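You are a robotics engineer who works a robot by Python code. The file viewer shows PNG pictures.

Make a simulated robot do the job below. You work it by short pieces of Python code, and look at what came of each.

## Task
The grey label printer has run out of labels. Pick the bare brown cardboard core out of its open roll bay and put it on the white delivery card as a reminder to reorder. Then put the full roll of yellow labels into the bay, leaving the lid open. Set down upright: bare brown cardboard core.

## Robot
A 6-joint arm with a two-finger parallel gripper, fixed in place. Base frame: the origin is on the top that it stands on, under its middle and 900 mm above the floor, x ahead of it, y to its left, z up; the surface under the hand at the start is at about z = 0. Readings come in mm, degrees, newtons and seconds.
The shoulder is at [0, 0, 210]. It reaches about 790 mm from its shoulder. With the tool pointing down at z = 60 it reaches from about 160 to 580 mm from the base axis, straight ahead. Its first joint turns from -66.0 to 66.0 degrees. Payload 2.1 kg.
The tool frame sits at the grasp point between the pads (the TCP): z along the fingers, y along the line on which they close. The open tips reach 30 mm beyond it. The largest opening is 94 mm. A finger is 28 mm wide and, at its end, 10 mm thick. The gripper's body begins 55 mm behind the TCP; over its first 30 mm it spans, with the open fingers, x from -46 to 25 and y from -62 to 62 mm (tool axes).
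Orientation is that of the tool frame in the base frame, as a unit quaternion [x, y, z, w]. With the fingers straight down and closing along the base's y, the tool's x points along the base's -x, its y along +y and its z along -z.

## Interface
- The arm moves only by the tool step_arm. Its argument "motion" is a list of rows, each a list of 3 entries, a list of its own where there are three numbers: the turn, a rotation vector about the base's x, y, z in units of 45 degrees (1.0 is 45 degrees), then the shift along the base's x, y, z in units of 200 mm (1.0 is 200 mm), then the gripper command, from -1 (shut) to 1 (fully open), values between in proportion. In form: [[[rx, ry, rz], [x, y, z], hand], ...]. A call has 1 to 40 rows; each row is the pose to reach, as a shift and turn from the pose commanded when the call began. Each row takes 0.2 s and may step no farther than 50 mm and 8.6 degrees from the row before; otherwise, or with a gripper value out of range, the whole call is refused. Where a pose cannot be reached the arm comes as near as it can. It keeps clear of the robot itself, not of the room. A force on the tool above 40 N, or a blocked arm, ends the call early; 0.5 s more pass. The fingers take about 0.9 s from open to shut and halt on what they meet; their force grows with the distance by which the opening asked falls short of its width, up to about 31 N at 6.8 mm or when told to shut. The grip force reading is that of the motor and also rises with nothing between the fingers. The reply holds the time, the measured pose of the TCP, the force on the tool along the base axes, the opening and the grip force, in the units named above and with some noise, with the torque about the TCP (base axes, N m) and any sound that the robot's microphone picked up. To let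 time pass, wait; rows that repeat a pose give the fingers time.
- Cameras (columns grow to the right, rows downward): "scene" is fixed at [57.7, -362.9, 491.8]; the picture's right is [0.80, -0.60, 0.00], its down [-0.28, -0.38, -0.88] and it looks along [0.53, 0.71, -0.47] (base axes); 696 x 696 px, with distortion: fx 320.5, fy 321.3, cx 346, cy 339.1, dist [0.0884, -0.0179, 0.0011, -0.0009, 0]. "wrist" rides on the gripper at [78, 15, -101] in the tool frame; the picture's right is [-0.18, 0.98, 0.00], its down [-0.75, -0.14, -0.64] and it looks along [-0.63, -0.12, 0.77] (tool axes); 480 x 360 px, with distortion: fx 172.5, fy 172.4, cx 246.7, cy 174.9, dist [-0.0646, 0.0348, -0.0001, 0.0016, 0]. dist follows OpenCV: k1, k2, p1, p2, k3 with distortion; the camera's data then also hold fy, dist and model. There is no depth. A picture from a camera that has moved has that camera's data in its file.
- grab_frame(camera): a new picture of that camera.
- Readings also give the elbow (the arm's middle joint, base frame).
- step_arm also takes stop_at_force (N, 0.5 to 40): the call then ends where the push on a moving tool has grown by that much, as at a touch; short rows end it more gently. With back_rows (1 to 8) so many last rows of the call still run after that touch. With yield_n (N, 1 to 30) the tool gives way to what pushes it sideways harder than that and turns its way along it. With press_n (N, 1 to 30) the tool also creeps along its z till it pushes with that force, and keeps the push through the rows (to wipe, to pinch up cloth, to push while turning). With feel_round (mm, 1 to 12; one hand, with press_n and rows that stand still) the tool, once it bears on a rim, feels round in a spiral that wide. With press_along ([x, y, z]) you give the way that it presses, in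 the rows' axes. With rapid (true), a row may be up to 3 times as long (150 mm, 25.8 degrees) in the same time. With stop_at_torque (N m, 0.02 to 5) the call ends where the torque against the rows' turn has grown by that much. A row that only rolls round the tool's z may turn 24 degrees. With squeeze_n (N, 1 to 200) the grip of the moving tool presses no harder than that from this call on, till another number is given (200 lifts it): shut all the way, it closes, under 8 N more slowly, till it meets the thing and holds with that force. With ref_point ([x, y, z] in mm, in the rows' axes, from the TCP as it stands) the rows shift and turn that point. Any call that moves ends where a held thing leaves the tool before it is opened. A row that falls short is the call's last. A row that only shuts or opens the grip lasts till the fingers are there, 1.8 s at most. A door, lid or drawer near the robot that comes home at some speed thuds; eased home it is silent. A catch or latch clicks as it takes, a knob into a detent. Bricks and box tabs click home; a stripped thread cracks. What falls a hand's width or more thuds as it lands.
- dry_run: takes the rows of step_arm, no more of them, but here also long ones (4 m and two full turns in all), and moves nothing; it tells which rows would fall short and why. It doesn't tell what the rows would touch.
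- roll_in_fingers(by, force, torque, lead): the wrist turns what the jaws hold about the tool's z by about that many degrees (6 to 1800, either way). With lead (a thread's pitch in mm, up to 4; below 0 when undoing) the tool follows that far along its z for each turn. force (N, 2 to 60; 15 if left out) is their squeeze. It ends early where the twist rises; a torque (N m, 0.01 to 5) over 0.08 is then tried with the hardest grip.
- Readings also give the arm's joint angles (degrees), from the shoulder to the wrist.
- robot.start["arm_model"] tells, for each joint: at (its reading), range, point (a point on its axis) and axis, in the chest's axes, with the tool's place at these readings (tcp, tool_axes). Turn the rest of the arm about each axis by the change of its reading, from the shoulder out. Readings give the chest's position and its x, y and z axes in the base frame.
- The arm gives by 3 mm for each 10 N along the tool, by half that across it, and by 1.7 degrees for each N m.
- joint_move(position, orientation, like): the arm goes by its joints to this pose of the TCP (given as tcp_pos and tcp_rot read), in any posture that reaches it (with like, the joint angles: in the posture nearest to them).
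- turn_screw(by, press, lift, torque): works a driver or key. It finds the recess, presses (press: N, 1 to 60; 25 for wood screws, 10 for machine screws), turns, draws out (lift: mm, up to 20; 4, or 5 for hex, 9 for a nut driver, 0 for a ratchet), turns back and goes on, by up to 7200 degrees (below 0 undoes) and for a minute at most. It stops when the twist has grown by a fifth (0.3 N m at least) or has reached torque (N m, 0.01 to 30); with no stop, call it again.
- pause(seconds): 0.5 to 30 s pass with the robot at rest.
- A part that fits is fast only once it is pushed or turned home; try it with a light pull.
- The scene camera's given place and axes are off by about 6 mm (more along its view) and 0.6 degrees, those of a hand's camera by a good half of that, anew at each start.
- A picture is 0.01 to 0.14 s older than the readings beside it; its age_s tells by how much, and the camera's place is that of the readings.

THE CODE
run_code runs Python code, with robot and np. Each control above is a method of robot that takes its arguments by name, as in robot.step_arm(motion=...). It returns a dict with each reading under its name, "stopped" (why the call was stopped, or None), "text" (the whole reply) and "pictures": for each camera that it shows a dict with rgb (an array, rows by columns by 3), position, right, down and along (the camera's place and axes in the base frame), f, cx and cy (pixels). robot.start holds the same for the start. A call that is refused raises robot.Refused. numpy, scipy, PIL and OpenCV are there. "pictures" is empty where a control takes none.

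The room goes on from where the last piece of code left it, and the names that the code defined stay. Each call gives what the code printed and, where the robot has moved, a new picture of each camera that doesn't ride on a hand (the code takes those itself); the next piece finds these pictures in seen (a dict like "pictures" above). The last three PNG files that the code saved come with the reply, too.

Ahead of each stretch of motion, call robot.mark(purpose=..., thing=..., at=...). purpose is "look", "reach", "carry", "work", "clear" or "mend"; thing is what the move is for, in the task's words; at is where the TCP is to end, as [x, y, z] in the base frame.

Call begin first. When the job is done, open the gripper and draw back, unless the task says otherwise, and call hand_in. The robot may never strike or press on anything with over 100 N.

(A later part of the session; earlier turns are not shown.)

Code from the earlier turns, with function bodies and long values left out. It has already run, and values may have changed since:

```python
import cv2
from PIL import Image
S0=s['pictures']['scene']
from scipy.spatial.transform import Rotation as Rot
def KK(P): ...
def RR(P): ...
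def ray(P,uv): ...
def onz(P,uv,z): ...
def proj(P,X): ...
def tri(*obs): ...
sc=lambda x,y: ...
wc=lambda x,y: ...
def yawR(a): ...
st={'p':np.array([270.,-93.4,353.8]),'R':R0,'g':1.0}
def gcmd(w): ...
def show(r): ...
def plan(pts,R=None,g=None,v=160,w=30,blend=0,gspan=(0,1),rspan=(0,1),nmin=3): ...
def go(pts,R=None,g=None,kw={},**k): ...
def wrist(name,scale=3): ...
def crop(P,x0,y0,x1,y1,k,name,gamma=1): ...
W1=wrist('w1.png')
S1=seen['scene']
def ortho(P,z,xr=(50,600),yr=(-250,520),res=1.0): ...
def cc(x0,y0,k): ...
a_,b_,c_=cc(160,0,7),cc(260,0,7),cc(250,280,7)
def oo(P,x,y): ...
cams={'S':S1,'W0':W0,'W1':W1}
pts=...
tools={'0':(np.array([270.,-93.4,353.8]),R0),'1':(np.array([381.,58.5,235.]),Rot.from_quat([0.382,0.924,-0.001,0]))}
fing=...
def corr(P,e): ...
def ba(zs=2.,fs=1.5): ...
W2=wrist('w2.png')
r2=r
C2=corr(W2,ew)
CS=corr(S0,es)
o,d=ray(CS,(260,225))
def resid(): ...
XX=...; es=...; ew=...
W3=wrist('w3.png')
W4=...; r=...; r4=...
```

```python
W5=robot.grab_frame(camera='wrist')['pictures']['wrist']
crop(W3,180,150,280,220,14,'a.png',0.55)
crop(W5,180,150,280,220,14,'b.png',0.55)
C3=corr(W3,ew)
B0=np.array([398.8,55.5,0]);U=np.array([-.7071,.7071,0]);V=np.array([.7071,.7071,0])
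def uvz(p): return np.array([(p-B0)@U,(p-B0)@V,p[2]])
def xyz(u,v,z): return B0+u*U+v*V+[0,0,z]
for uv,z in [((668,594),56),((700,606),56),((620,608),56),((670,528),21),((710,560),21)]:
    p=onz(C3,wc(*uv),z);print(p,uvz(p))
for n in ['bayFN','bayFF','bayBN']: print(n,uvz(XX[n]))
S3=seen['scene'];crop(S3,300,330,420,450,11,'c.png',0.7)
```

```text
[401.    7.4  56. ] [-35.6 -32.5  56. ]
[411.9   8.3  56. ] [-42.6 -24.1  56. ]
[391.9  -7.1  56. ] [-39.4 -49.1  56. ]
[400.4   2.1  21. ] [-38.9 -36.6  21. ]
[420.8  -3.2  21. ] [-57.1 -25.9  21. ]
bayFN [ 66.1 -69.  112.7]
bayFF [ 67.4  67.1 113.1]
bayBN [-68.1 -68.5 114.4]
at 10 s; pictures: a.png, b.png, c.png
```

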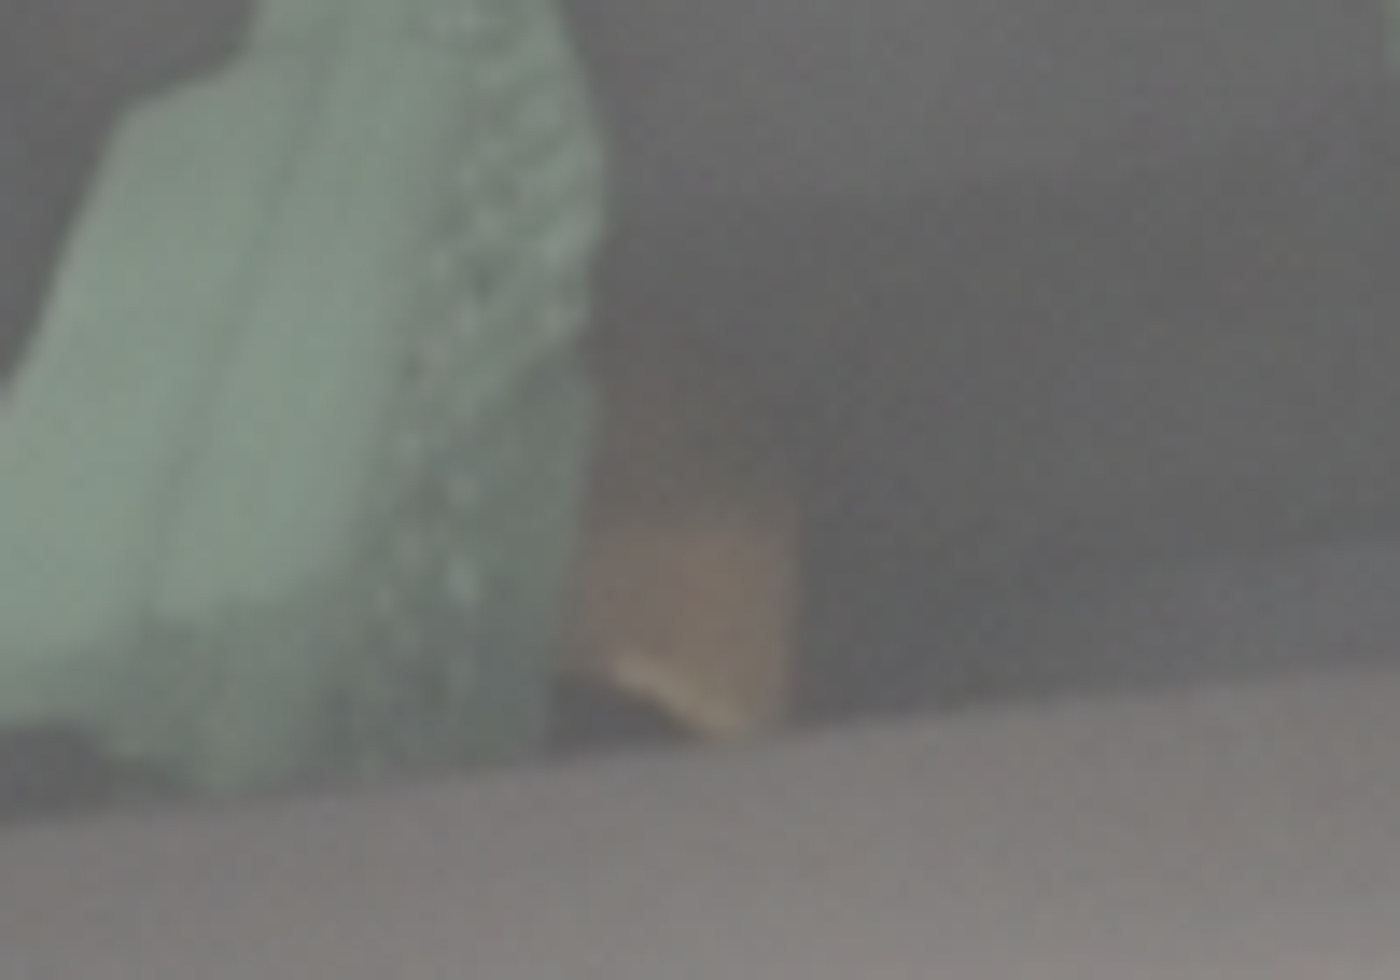

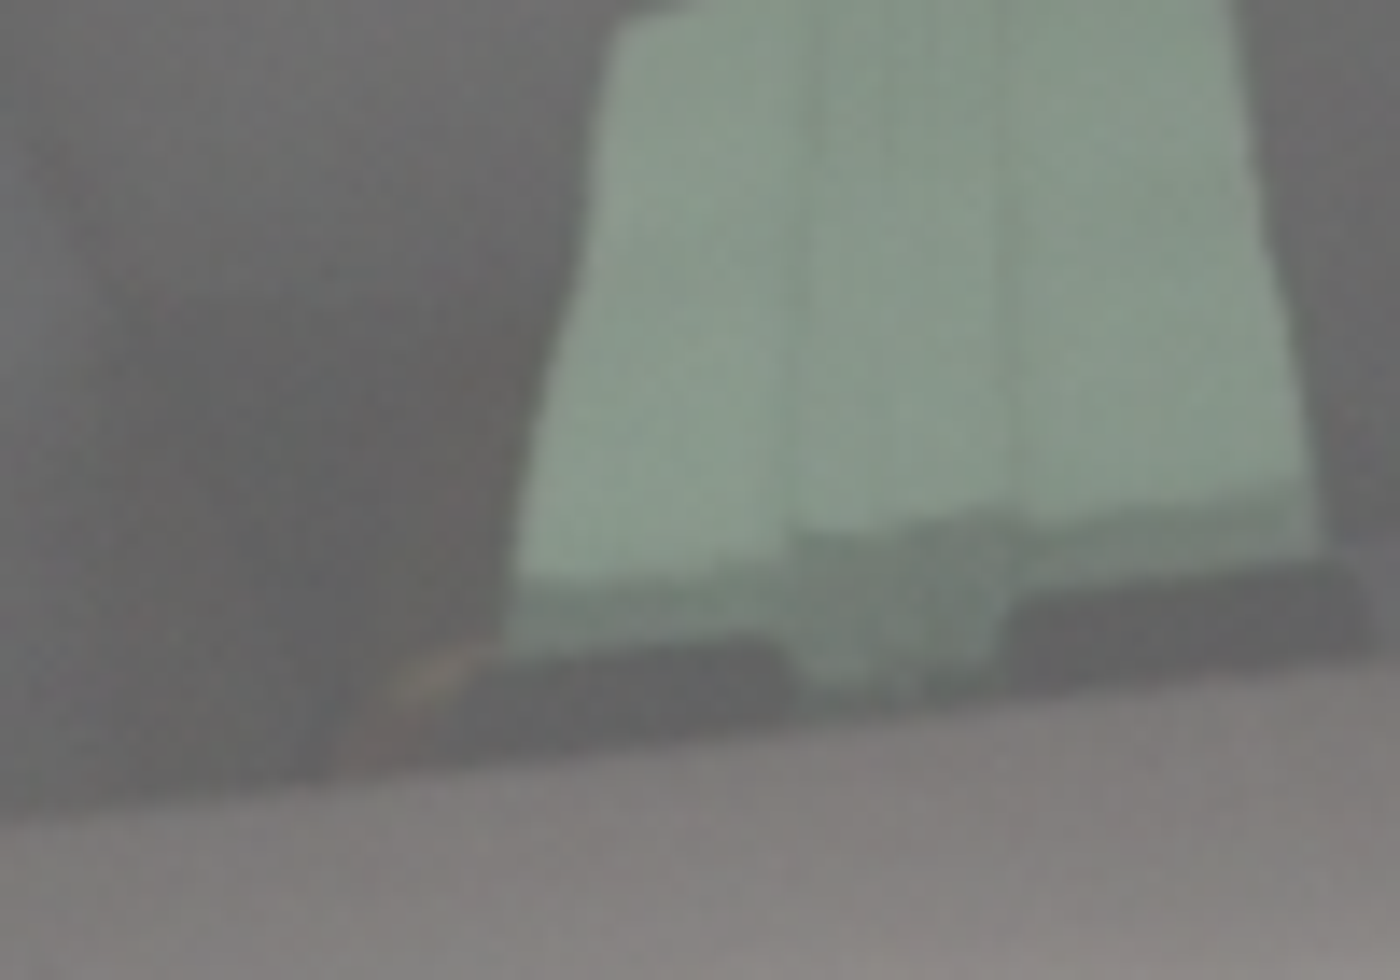

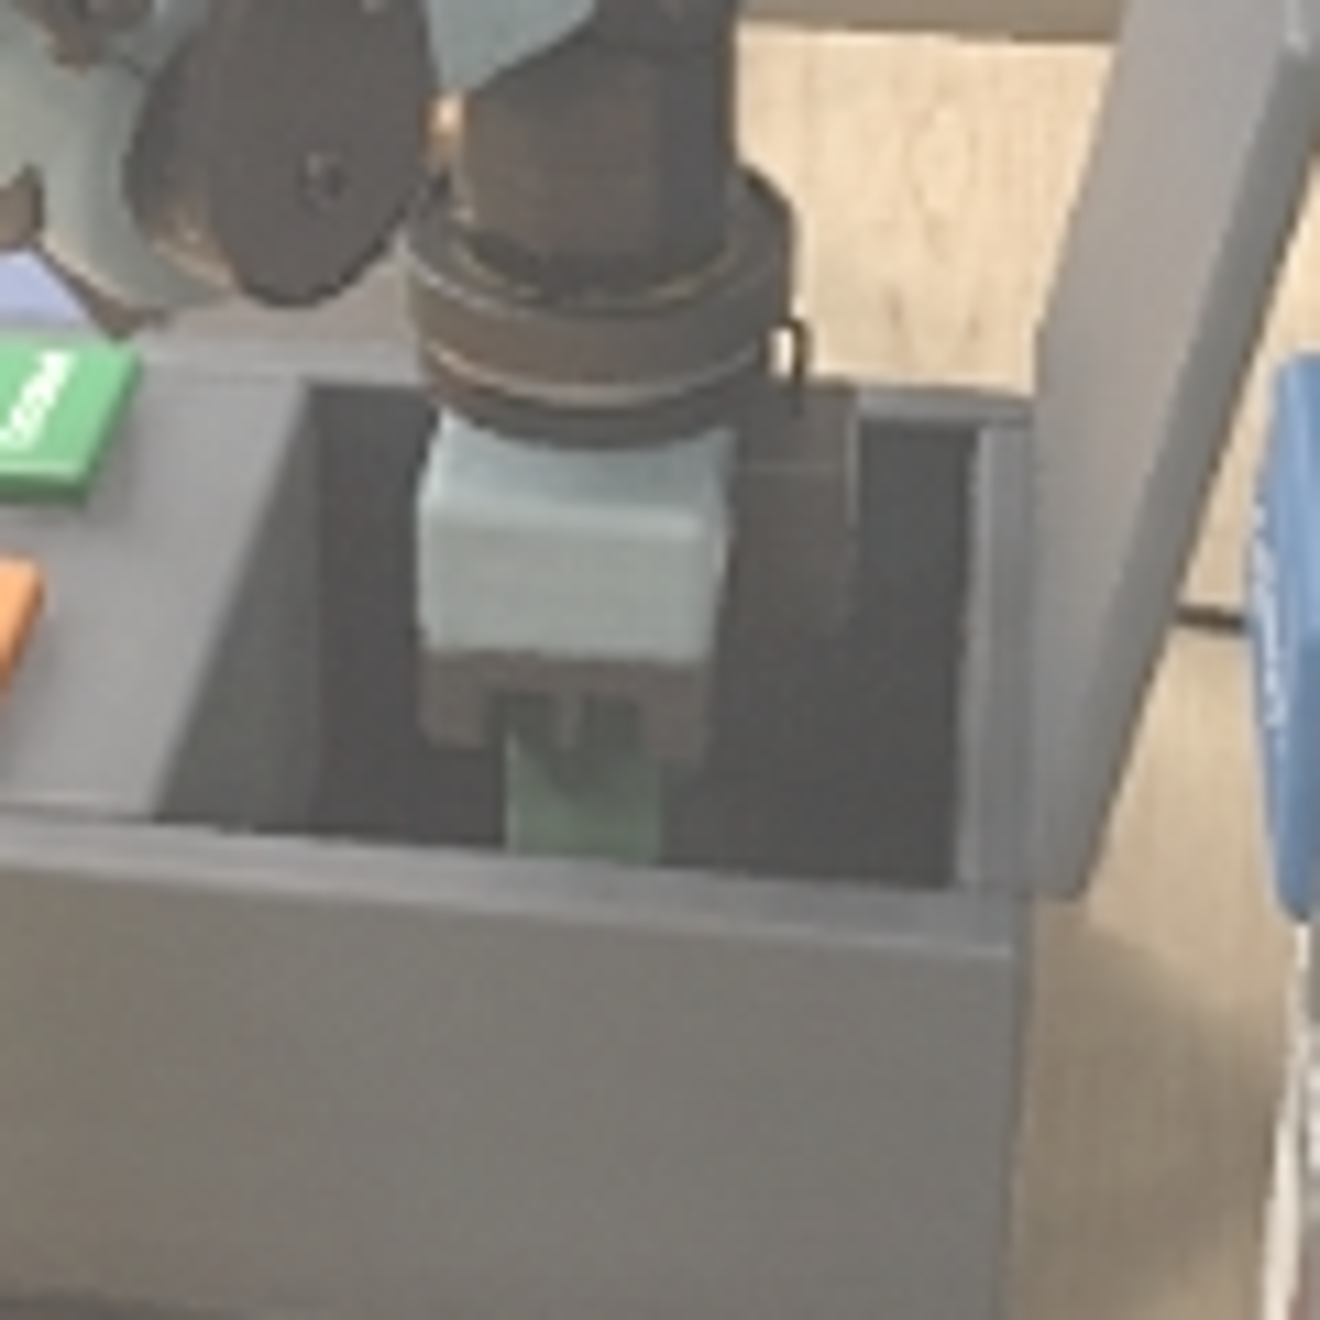

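```python
CS=corr(S0,es)
def onv(P,uv,v):
    o,d=ray(P,uv); t=(v-(o-B0)@V)/(d@V); return uvz(o+t*d)
for uv,v in [((1005,912),-80),((1172,385),-80),((1038,915),-80),((1202,380),-80),((1010,590),80),((1138,125),80),((957,912),-68.5),((975,620),68),((1003,955),-81),((985,1272),-81)]:
    print(uv,onv(CS,c_(*uv),v))
C1=corr(W1,ew);C2=corr(W2,ew)
for uv in [(428,1160),(880,1085),(430,1185),(895,1118),(390,1225),(900,1150),(285,960),(0,230),(1200,0),(1115,1000),(1058,950)]:
    print('W1',uv,uvz(onz(C1,a_(*uv),114)))
# gripper in S2
t=uvz(tools['2'][0])
for n,uv,v in [('motor bot back',(895,550),-15),('motor top back',(902,440),-15),('motor top back far',(902,390),15),('body',(612,555),-52),('body',(810,560),-52),('rail',(618,620),-52),('rail',(805,630),-52),('bodytop',(612,460),-52),('fing top',(657,660),-46),('fing top',(775,665),-46),('step',(660,795),-46),('flange',(865,290),0),('flange',(597,290),0),('wrist',(860,50),0)]:
    print(n,onv(CS,c_(*uv),t[1]+v)-t)
# finger thickness from wrist picture (shut)
def toolx(P,r,uv,x):
    o,d=ray(P,uv);Rr=Rot.from_quat(r['tcp_rot']).inv();o=Rr.apply(o-r['tcp_pos']);d=Rr.apply(d);return o+d*(x-o[0])/d[0]
C4=corr(W4,ew)
for uv in [(737,388),(710,392),(770,383),(696,405),(782,397),(693,447),(788,433),(672,456),(802,435),(649,588),(823,567),(835,580),(636,598)]: print(uv,toolx(C4,r4,wc(*uv),14))
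for uv in [(400,645),(1092,560),(325,772),(1194,695)]: print(uv,toolx(C4,r4,wc(*uv),23))
crop(S0,230,140,430,370,6,'a.png',0.7)
crop(W4,200,115,290,205,14,'b.png',0.7)
```

```text
(1005, 912) [-77.3 -80.  124.7]
(1172, 385) [-102.7  -80.   271.5]
(1038, 915) [-85.3 -80.  124.8]
(1202, 380) [-108.8  -80.   273.2]
(1010, 590) [-77.3  80.  120.1]
(1138, 125) [-101.3   80.   273.6]
(957, 912) [-65.8 -68.5 113.8]
(975, 620) [-67.1  68.  115.6]
(1003, 955) [-77.7 -81.  112.1]
(985, 1272) [-79.9 -81.    5.1]
W1 (428, 1160) [-68.4 -68.4 114. ]
W1 (880, 1085) [-65.6  34.  114. ]
W1 (430, 1185) [-75.6 -70.  114. ]
W1 (895, 1118) [-75.   36.9 114. ]
W1 (390, 1225) [-85.8 -82.9 114. ]
W1 (900, 1150) [-84.2  37.8 114. ]
W1 (285, 960) [-13.8 -83.1 114. ]
W1 (0, 230) [104.2 -83.3 114. ]
W1 (1200, 0) [ 96.4  80.5 114. ]
W1 (1115, 1000) [-52.5  82.8 114. ]
W1 (1058, 950) [-38.8  70.5 114. ]
motor bot back [-46.  -15.   62.2]
motor top back [-46.2 -15.   94.8]
motor top back far [-44.6  15.   94.1]
body [ 22.9 -52.   76.2]
body [-26.4 -52.   79.2]
rail [ 21.5 -52.   57.3]
rail [-25.8 -52.   58.9]
bodytop [ 22.7 -52.  103. ]
fing top [ 12.4 -46.   42.4]
fing top [-18.1 -46.   43.9]
step [ 11.5 -46.    0. ]
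flange [-34.2   0.  129.2]
flange [ 35.3   0.  124.4]
wrist [-30.1  -0.  192.2]
(737, 388) [14.  -0.4 27.1]
(710, 392) [14.  -7.7 27.4]
(770, 383) [14.   8.3 26.8]
(696, 405) [ 14.  -11.   21.1]
(782, 397) [14.  11.  17.9]
(693, 447) [ 14.  -10.2   0.6]
(788, 433) [14.  11.4  0.4]
(672, 456) [ 14.  -14.8  -1.8]
(802, 435) [14.  14.3 -1.3]
(649, 588) [ 14.  -14.3 -41.7]
(823, 567) [ 14.   14.3 -41.7]
(835, 580) [ 14.   15.8 -44.8]
(636, 598) [ 14.  -16.2 -43.6]
(400, 645) [ 23.  -46.9 -56.1]
(1092, 560) [ 23.   46.3 -54.9]
(325, 772) [ 23.  -46.5 -74.1]
(1194, 695) [ 23.   46.6 -73.3]
at 10 s; pictures: a.png, b.png
```

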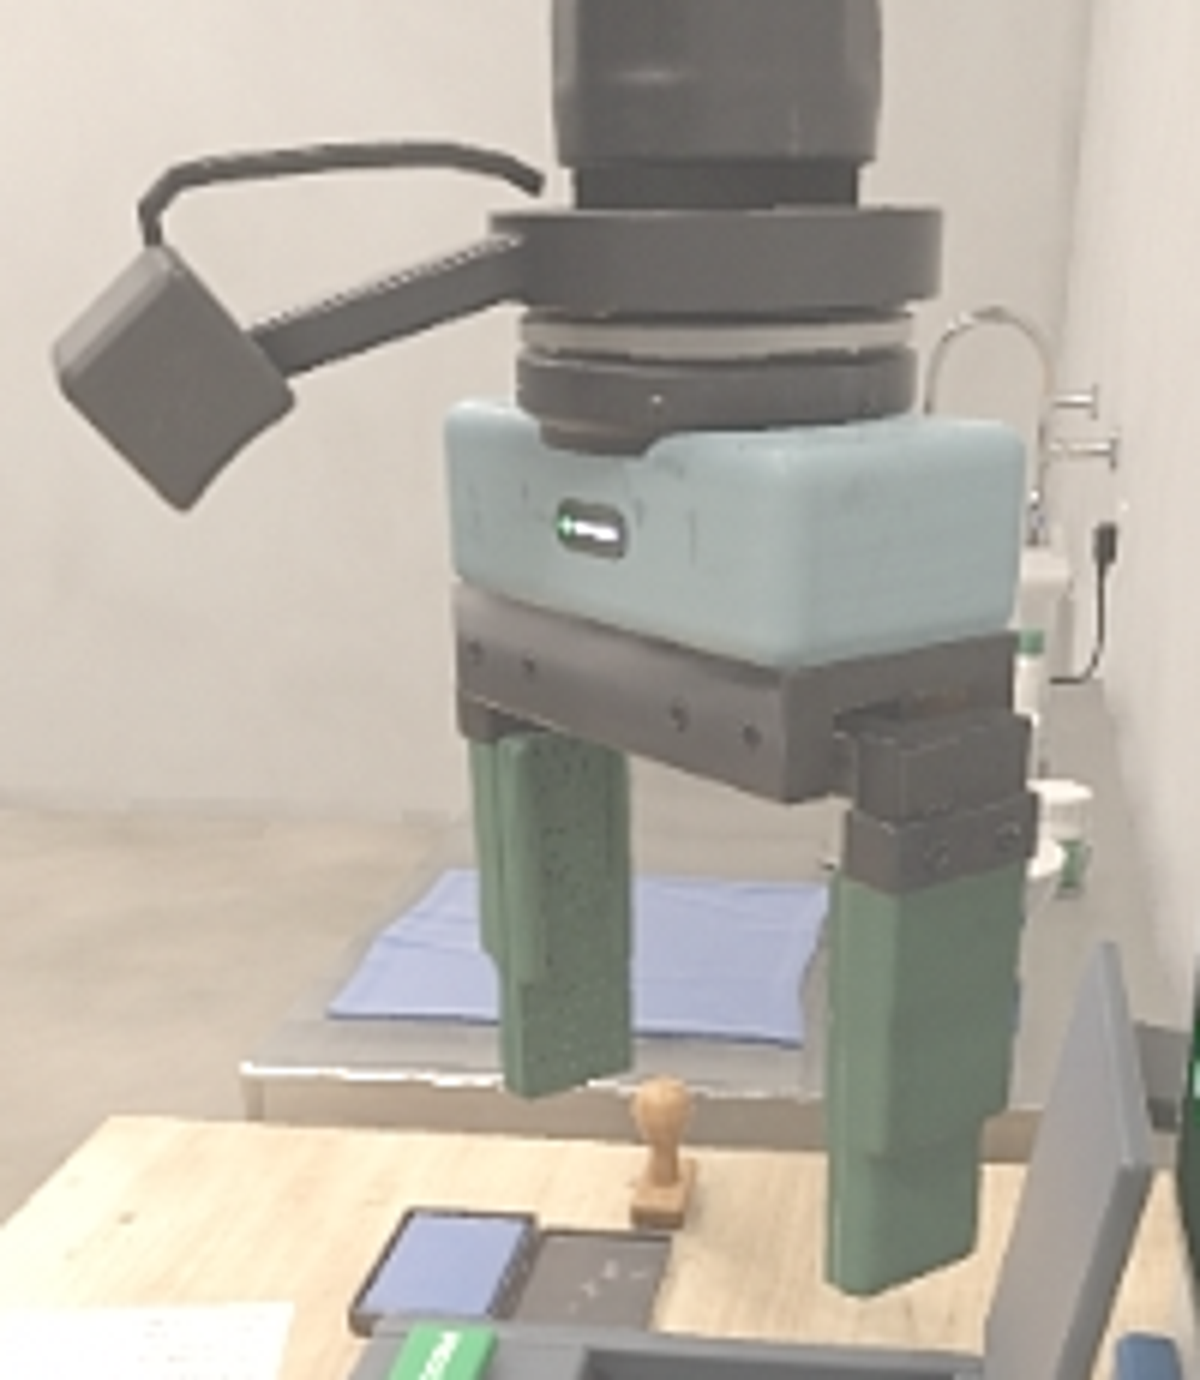

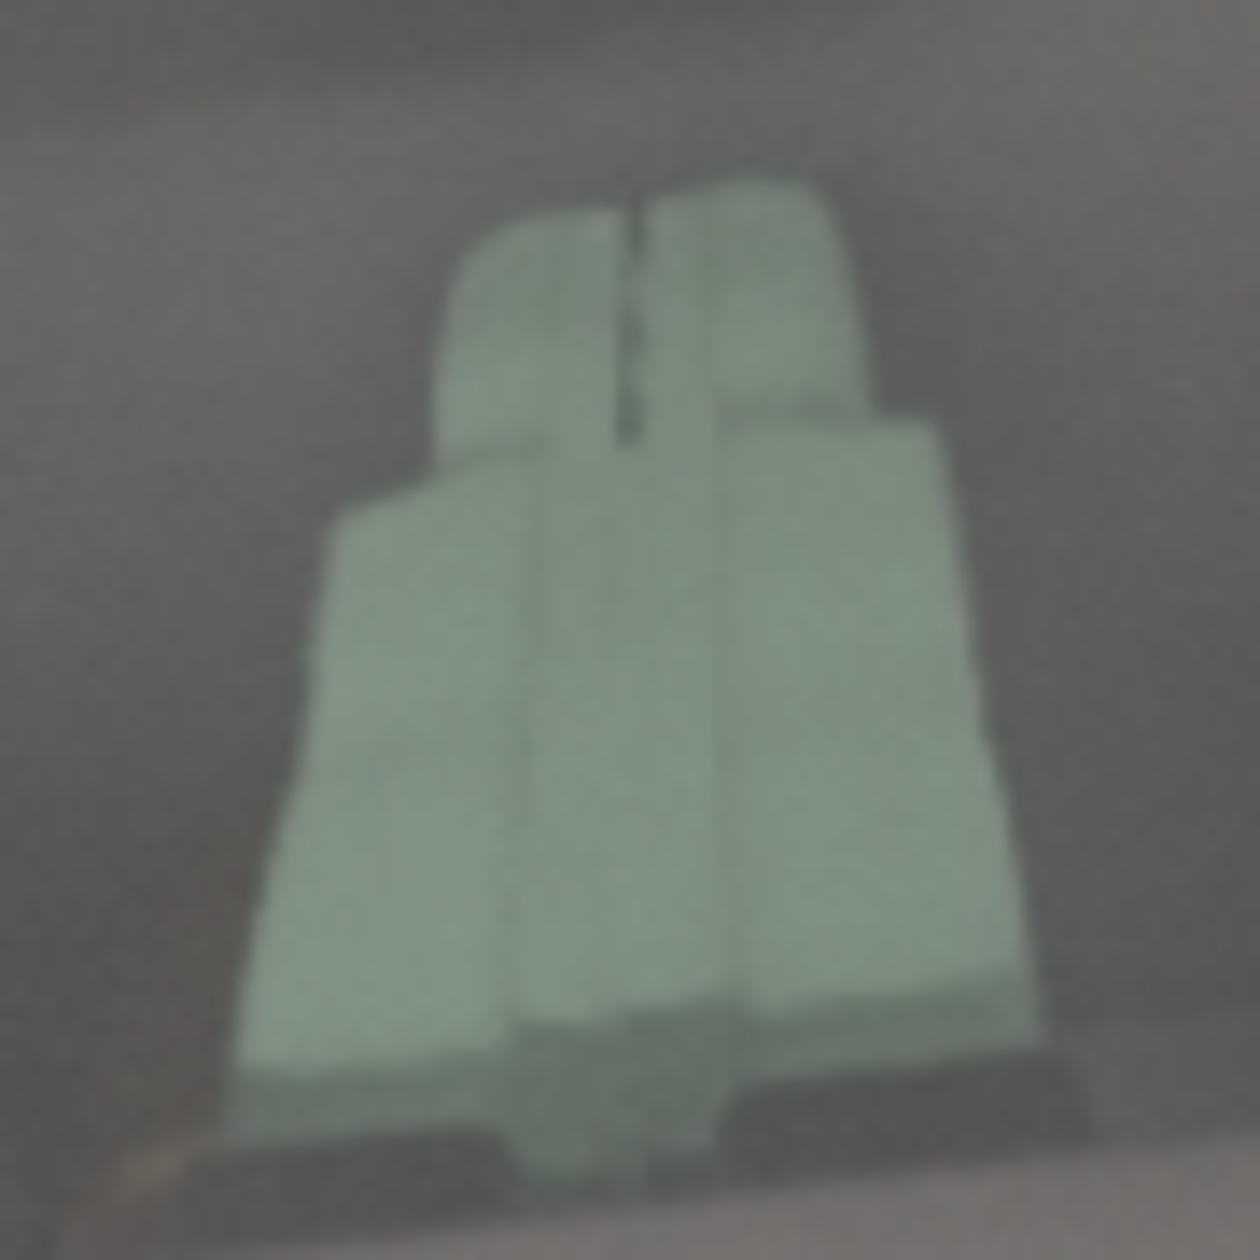

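```python
MB=np.array([U,V,[0,0,1]])
def boxpts(x,y,z,s=3):
    ax=[np.linspace(a,b,max(2,int(abs(b-a)/s)+1)) for a,b in (x,y,z)]
    G=np.stack(np.meshgrid(*ax,indexing='ij'),-1)
    m=np.zeros(G.shape[:3],bool);m[[0,-1]]=1;m[:,[0,-1]]=1;m[:,:,[0,-1]]=1
    return G[m]
fixed={'rail':boxpts((-25,25),(-48,48),(-105,-55)),'motor':boxpts((-46,-24),(-25,25),(-97,-59)),'flange':boxpts((-35,35),(-35,35),(-225,-105),8),'cam':boxpts((68,105),(-2,34),(-135,-91),5)}
ft=boxpts((-14,14),(0,10),(0,30),2);fu=np.r_[boxpts((-15,15),(0,14.5),(-43,0),2),boxpts((-16,16),(0,15.5),(-68,-43),2)]
def parts(w):
    d=dict(fixed)
    for s,n in ((1,'F'),(-1,'N')):
        d['tip'+n]=(ft+[0,w/2,0])*[1,s,1];d['up'+n]=(fu+[0,w/2,0])*[1,s,1]
    return d
def sdbox(P,lo,hi):
    lo,hi=np.array(lo),np.array(hi);q=np.maximum(lo-P,P-hi)
    return np.linalg.norm(np.maximum(q,0),axis=1)+np.minimum(q.max(1),0)
env=dict(un=-67,uf=66.5,vn=-68.5,vf=68,rim=114,floor=22)
def envd(P):
    e=env
    d={'near':sdbox(P,(-79,-83,0),(152,e['vn'],e['rim'])),'far':sdbox(P,(-79,e['vf'],0),(152,83,e['rim'])),'back':sdbox(P,(-79,-83,0),(e['un'],83,e['rim'])),'front':sdbox(P,(e['uf'],-83,0),(152,83,e['rim'])),'btn':sdbox(P,(95,-65,0),(135,65,123)),'floor':P[:,2]-e['floor']}
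    a=np.radians(9.5);Q=P-[-77,0,120];Q=np.c_[Q[:,0]*np.cos(a)+Q[:,2]*np.sin(a),Q[:,1],-Q[:,0]*np.sin(a)+Q[:,2]*np.cos(a)]
    d['lid']=sdbox(Q,(-8,-83,-4),(0,83,158));return d
def cored(P,c,r=16.2):
    q=np.c_[np.hypot(P[:,0]-c[0],P[:,1]-c[1])-r,P[:,2]-c[2]]
    return np.linalg.norm(np.maximum(q,0),axis=1)+np.minimum(q.max(1),0)
def clear(p,R,w,core=None,top=4):
    out=[]
    for n,q in parts(w).items():
        P=(R.apply(q)+p-B0)@MB.T
        for k,d in envd(P).items(): out.append((round(float(d.min()),1),n,k))
        if core is not None: out.append((round(float(cored(P,core).min()),1),n,'core'))
    return sorted(out)[:top]
def tilt(pitch,roll=0,yaw=0):
    # pitch: top of hand leans to +u ; roll: top leans to +v
    return Rot.from_rotvec(np.cross([0,0,1],V)*roll,degrees=True)*Rot.from_rotvec(np.cross([0,0,1],U)*pitch,degrees=True)*yawR(-45+yaw)
def checkrows(rows,core=None,w=None):
    for rv,sh,g in rows:
        p=st['p']+np.array(sh)*200;R=Rot.from_rotvec(np.array(rv)*45,degrees=True)*st['R']
        print(uvz(p),clear(p,R,(g+1)*47+1 if w is None else w,core,3))
rows,*_=plan([xyz(-3,-5,100),xyz(-27,-24,115)],tilt(15,3),gcmd(42),v=90,blend=40)
checkrows(rows,(-51,-38,56))
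print(robot.dry_run(motion=rows)['text'])
for pi,ro,u,z in [(15,0,-42,72),(15,5,-42,70),(12,5,-39,69),(15,8,-42,68),(12,10,-39,66)]:
    R=tilt(pi,ro);p=xyz(u,-38+np.tan(np.radians(ro))*(z-48),z);print(pi,ro,clear(p,R,37,(-51,-38,56),7))
```

```text
[ 0.5 -2.  66. ] [(13.6, 'tipF', 'floor'), (13.7, 'tipN', 'floor'), (19.9, 'rail', 'near')]
[-1.9 -4.  78.1] [(21.3, 'tipN', 'core'), (24.8, 'rail', 'near'), (25.0, 'tipF', 'floor')]
[-7.4 -8.4 92.8] [(14.3, 'tipN', 'core'), (32.5, 'tipF', 'core'), (34.1, 'rail', 'near')]
[-15.6 -14.9 105.3] [(22.8, 'tipN', 'core'), (22.9, 'upN', 'near'), (26.3, 'tipN', 'near')]
[-23.5 -21.3 112.6] [(12.7, 'upN', 'near'), (15.8, 'tipN', 'near'), (22.7, 'tipF', 'back')]
[-27. -24. 115.] [(8.3, 'upN', 'near'), (11.3, 'tipN', 'near'), (18.7, 'tipF', 'back')]
every row is in reach
15 0 [(-3.5, 'upN', 'near'), (2.0, 'tipN', 'near'), (2.3, 'tipF', 'core'), (2.3, 'tipN', 'core'), (3.7, 'tipF', 'back'), (3.7, 'tipN', 'back'), (4.7, 'rail', 'near')]
15 5 [(-0.8, 'upN', 'near'), (1.2, 'tipN', 'near'), (1.7, 'tipF', 'core'), (1.7, 'tipN', 'core'), (3.7, 'tipF', 'back'), (3.7, 'tipN', 'back'), (5.7, 'rail', 'near')]
12 5 [(-0.8, 'upN', 'near'), (1.1, 'tipN', 'near'), (1.6, 'tipF', 'core'), (1.8, 'tipN', 'core'), (6.6, 'rail', 'near'), (7.5, 'motor', 'lid'), (8.1, 'tipF', 'back')]
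15 8 [(0.1, 'upN', 'near'), (0.6, 'tipN', 'near'), (0.9, 'tipF', 'core'), (1.4, 'tipN', 'core'), (3.7, 'tipF', 'back'), (3.7, 'tipN', 'back'), (5.8, 'rail', 'near')]
12 10 [(0.0, 'tipN', 'near'), (0.3, 'tipF', 'core'), (0.6, 'upN', 'near'), (1.2, 'tipN', 'core'), (6.5, 'motor', 'lid'), (7.2, 'rail', 'near'), (7.3, 'tipF', 'floor')]
at 10 s; pictures: scene
```

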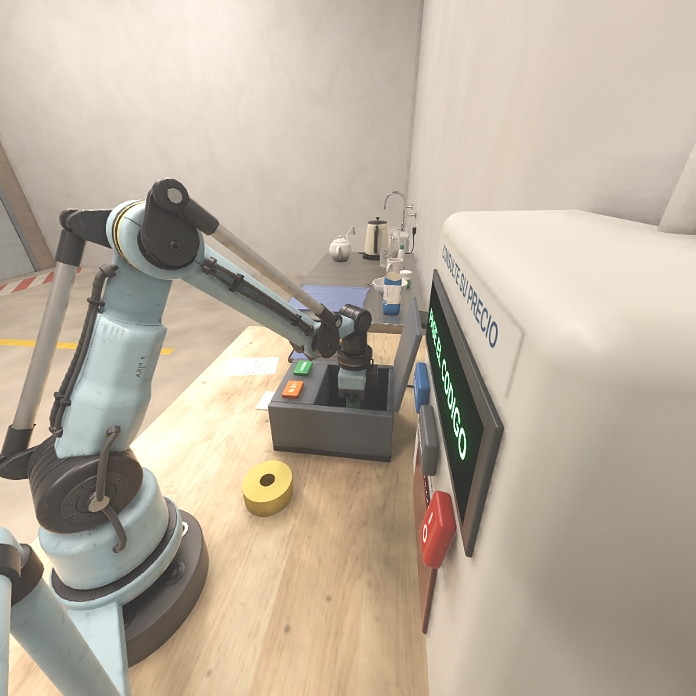

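```python
tgt=xyz(-24,-20,112)
robot.mark(purpose='mend',thing='bare brown cardboard core',at=tgt.tolist())
r=go([xyz(-3,-5,100),tgt],tilt(13,5),gcmd(42),v=70,blend=40); r6=r
W6=wrist('w6.png');C6=corr(W6,ew)
def orthob(P,z,ur=(-110,90),vr=(-100,100),res=.2,gamma=.6):
    us=np.arange(ur[1],ur[0],-res);vs=np.arange(vr[0],vr[1],res)
    A,Bv=np.meshgrid(us,vs,indexing='ij');pts_=B0+A.reshape(-1,1)*U+Bv.reshape(-1,1)*V+[0,0,z]
    c=(pts_-P['position'])@RR(P).T
    x=c[:,0]/c[:,2];y=c[:,1]/c[:,2];r2=x*x+y*y;k1,k2,p1,p2,k3=P['dist'];f=1+k1*r2+k2*r2*r2
    u=(x*f+2*p1*x*y+p2*(r2+2*x*x))*P['f']+P['cx'];v=(y*f+p1*(r2+2*y*y)+2*p2*x*y)*P['fy']+P['cy']
    u[(c[:,2]<=0)|(r2>4)]=-9
    im=(255*(P['rgb']/255.)**gamma).astype(np.uint8)
    return cv2.remap(im,u.reshape(A.shape).astype('f4'),v.reshape(A.shape).astype('f4'),cv2.INTER_CUBIC)
Image.fromarray(orthob(C6,56)).save('a.png');Image.fromarray(orthob(C6,21,gamma=.45)).save('b.png')
print(uvz(np.array(r['tcp_pos'])),uvz(C6['position']))
```

```text
time: 12.5
tcp_pos: [401.1, 23.4, 113.3]
tcp_rot: [0.377, 0.918, -0.083, 0.088]
ft_force: [0.5, 0.4, -0.8]
wrist_torque: [0.02, 0.01, 0.02]
grip_width: 42.7
gripper_force: 0.1
joint angles: [-9.9, 19.2, 0.0, 125.0, -13.5, 86.4, 54.8]
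elbow: [81.1, 12.3, 447.4]
joints allow a turn about the tool's z of: [110.0, -220.0]
chest position: [-0.3, -0.7, 209.6]
chest axes: [[1.0, 0.0, 0.0], [0.0, 1.0, 0.0], [0.0, 0.0, 1.0]]
[-24.3 -21.1 113.3] [ 69.4   0.3 190.1]
at 13 s; pictures: scene, w6.png, a.png, b.png
```

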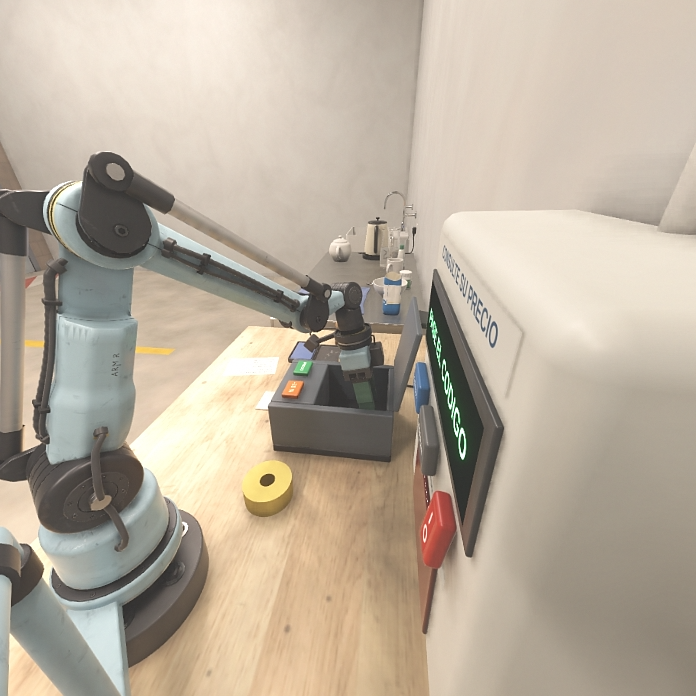

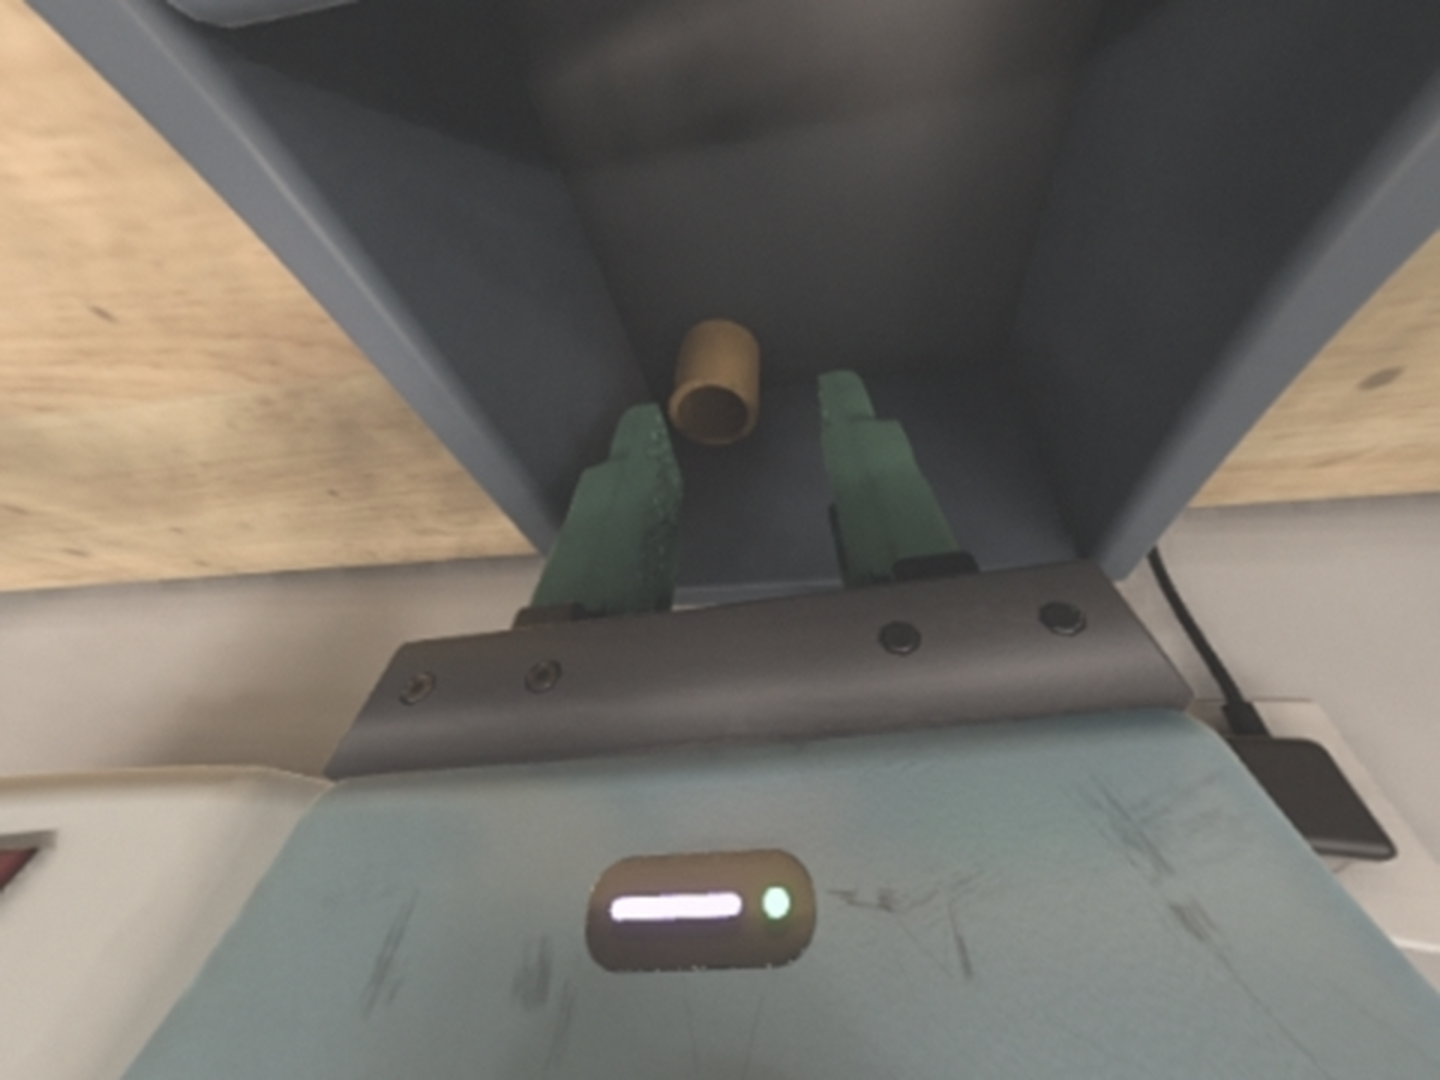

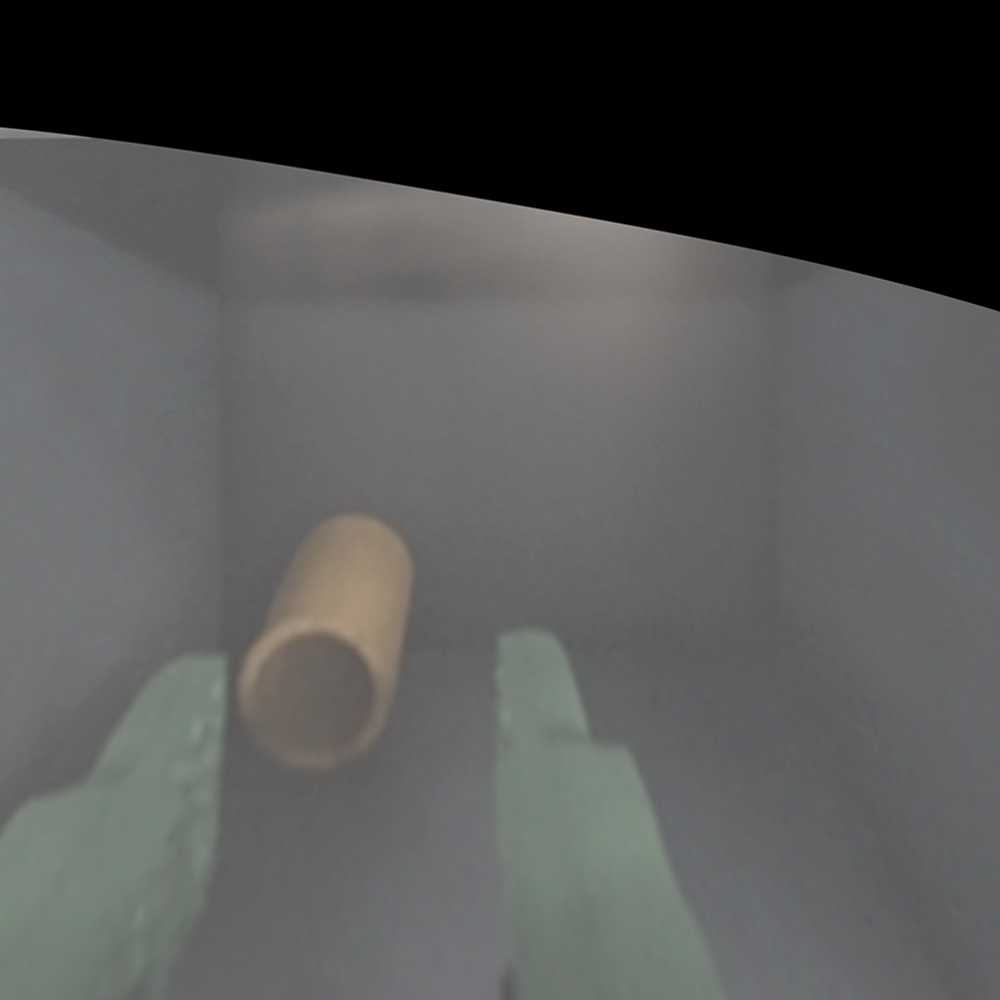

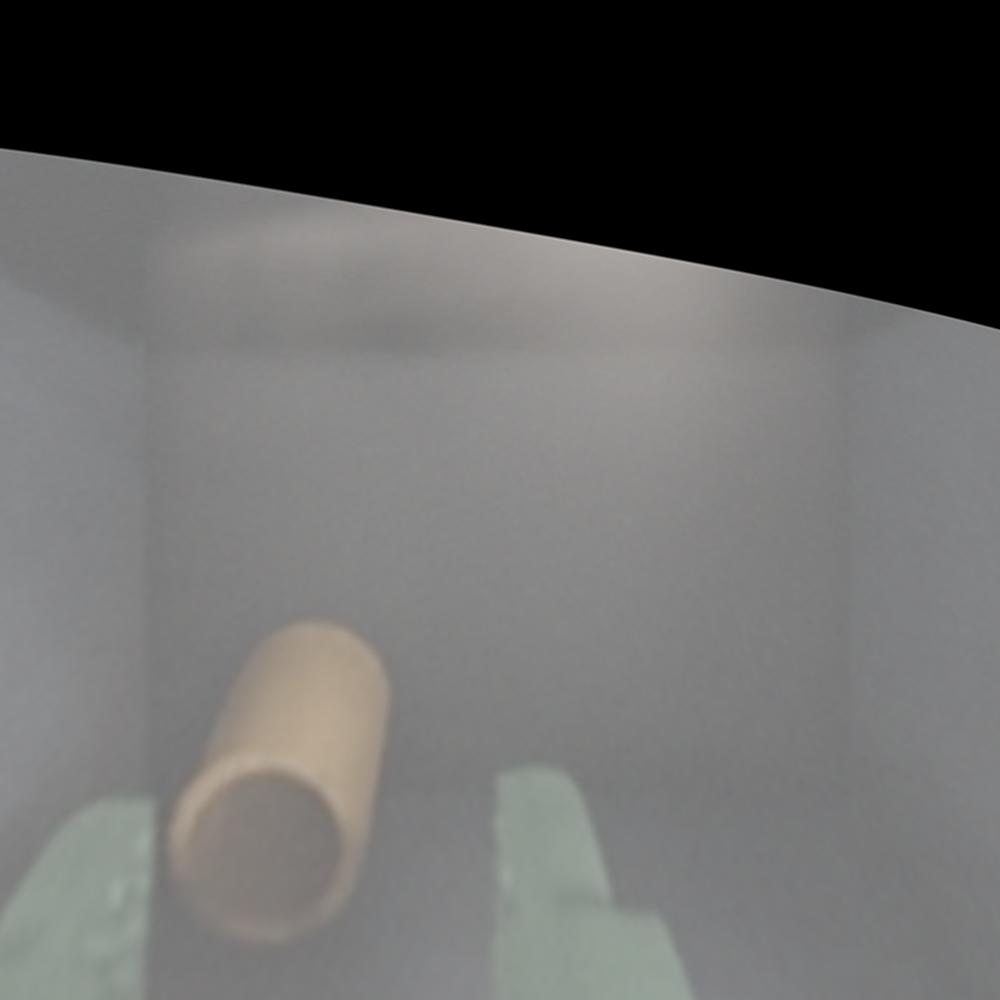

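```python
ims=[orthob(C,114,ur=(-90,90),vr=(-100,-50),res=.15) for C in (C1,C2,C3,C6)]
Image.fromarray(np.hstack(ims)).save('a.png')
ims=[orthob(C,114,ur=(-90,90),vr=(50,100),res=.15) for C in (C1,C2,C3,C6)]
Image.fromarray(np.hstack(ims)).save('b.png')
env.update(vn=-70,vf=69,un=-68)
def cored(P,c,r=15.6):
    q=np.c_[np.hypot(P[:,0]-c[0],P[:,1]-c[1])-r,P[:,2]-c[2]]
    return np.linalg.norm(np.maximum(q,0),axis=1)+np.minimum(q.max(1),0)
core=(-49,-37,56)
for u,v,z in [(-24,-26,90),(-24,-29.5,76),(-32,-31,72),(-40,-31.5,69),(-41,-31.5,69)]:
    print(u,v,z,clear(xyz(u,v,z),tilt(13,5),42.7,core,8))
```

```text
-24 -26 90 [(8.0, 'upN', 'near'), (8.4, 'tipN', 'core'), (9.9, 'tipN', 'near'), (16.0, 'tipF', 'core'), (23.6, 'tipF', 'back'), (23.6, 'tipN', 'back'), (27.0, 'motor', 'lid'), (27.9, 'rail', 'near')]
-24 -29.5 76 [(1.0, 'tipN', 'core'), (4.5, 'upN', 'near'), (6.4, 'tipN', 'near'), (11.3, 'tipF', 'core'), (13.7, 'rail', 'near'), (14.8, 'cam', 'btn'), (19.0, 'tipF', 'floor'), (23.6, 'tipF', 'back')]
-32 -31 72 [(1.3, 'tipN', 'core'), (3.0, 'upN', 'near'), (4.9, 'tipN', 'near'), (9.3, 'tipF', 'core'), (9.5, 'rail', 'near'), (11.6, 'cam', 'btn'), (15.0, 'tipF', 'floor'), (15.6, 'tipF', 'back')]
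-40 -31.5 69 [(1.5, 'tipN', 'core'), (2.5, 'upN', 'near'), (4.4, 'tipN', 'near'), (6.5, 'rail', 'near'), (7.6, 'tipF', 'back'), (7.6, 'tipN', 'back'), (7.8, 'motor', 'lid'), (8.7, 'tipF', 'core')]
-41 -31.5 69 [(1.5, 'tipN', 'core'), (2.5, 'upN', 'near'), (4.4, 'tipN', 'near'), (6.5, 'rail', 'near'), (6.6, 'tipF', 'back'), (6.6, 'tipN', 'back'), (6.8, 'motor', 'lid'), (8.7, 'tipF', 'core')]
at 13 s; pictures: a.png, b.png
```

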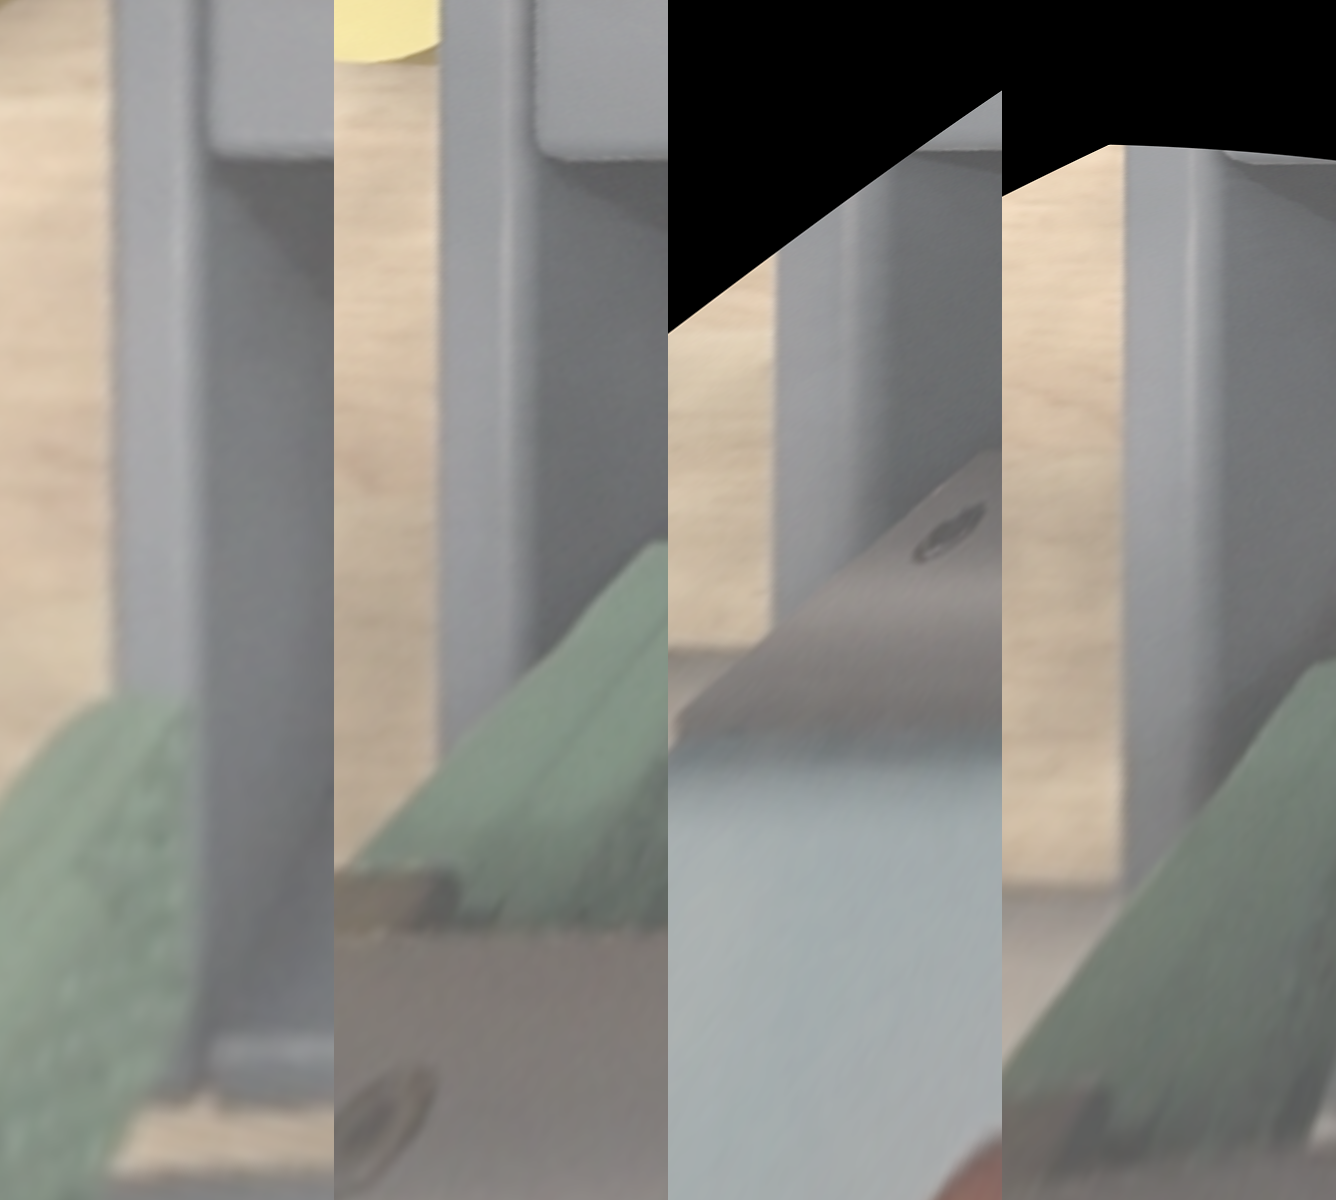

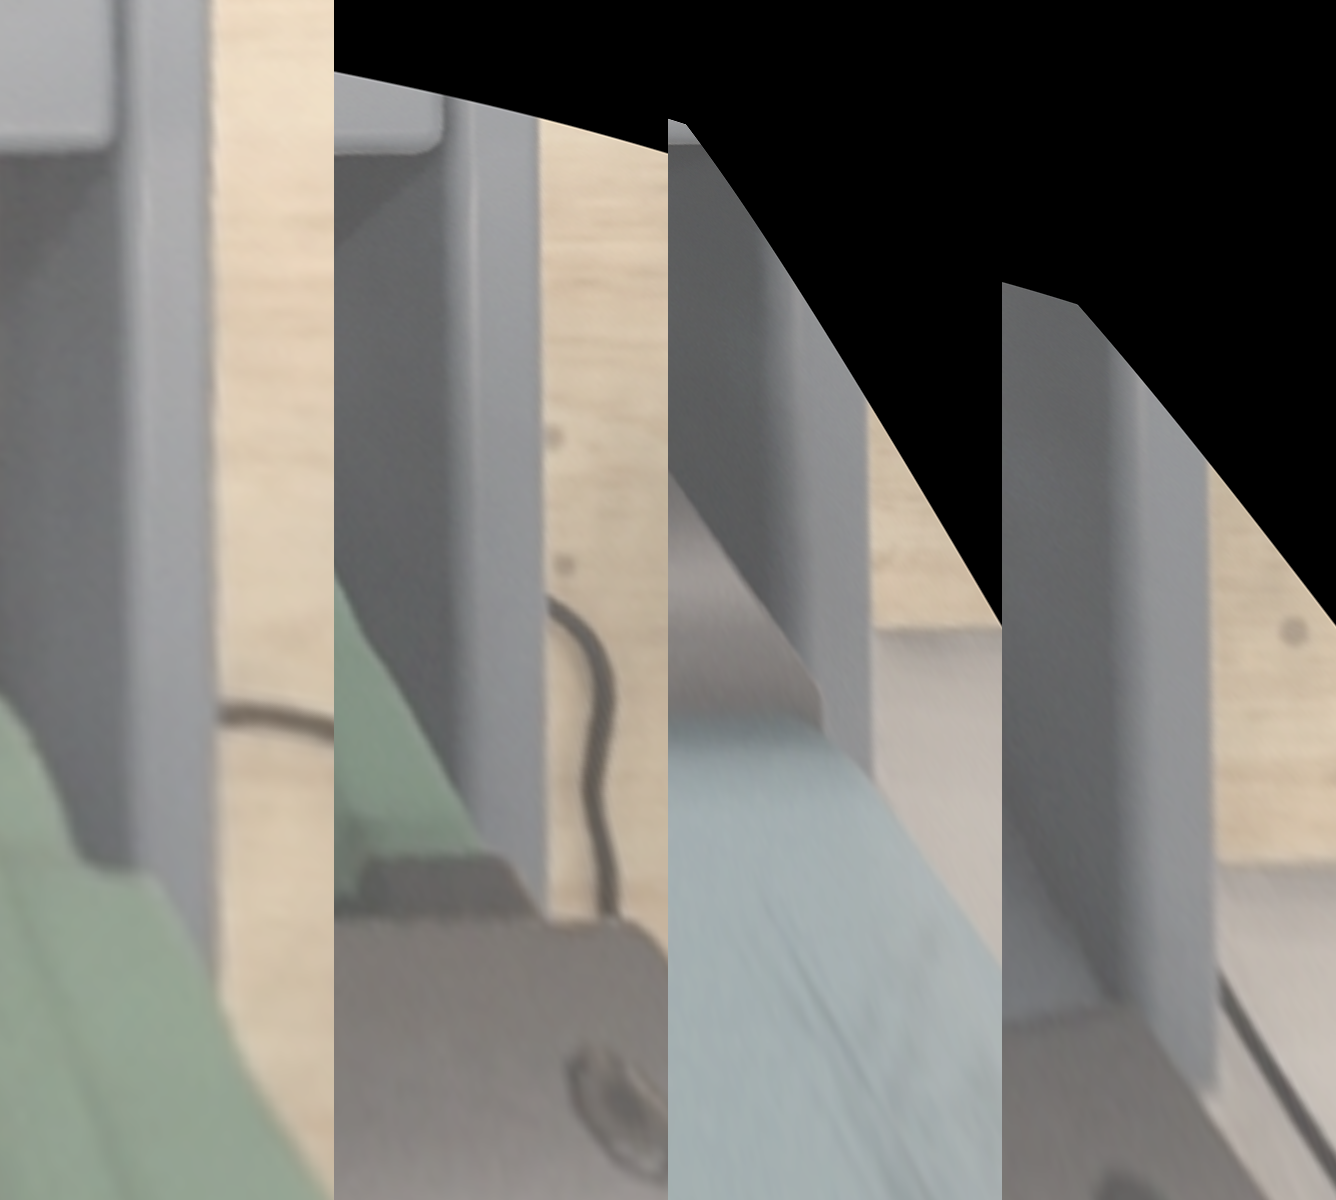

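```python
tgt=xyz(-22,-29,79)
robot.mark(purpose='reach',thing='bare brown cardboard core',at=xyz(-41,-31,69).tolist())
r=go([tgt],g=gcmd(38.5),v=60); r7=r
W7=wrist('w7.png');C7=corr(W7,ew)
Image.fromarray(orthob(C7,56,ur=(-100,0),vr=(-90,10),res=.1)).save('a.png');Image.fromarray(orthob(C7,21,gamma=.45)).save('b.png')
print(uvz(np.array(r['tcp_pos'])),uvz(C7['position']))
```

```text
time: 14.0
tcp_pos: [393.4, 20.3, 80.0]
tcp_rot: [0.377, 0.918, -0.084, 0.089]
ft_force: [-0.9, -0.5, 0.2]
wrist_torque: [0.02, 0.02, -0.03]
grip_width: 39.8
gripper_force: 0.1
joint angles: [-9.6, 22.7, 0.0, 133.3, -13.5, 86.3, 54.6]
elbow: [98.8, 13.3, 442.3]
joints allow a turn about the tool's z of: [110.0, -220.0]
chest position: [-0.3, -0.7, 209.6]
chest axes: [[1.0, 0.0, 0.0], [0.0, 1.0, 0.0], [0.0, 0.0, 1.0]]
[-21.1 -28.7  80. ] [ 72.7  -8.2 157.6]
at 14 s; pictures: scene, w7.png, a.png, b.png
```

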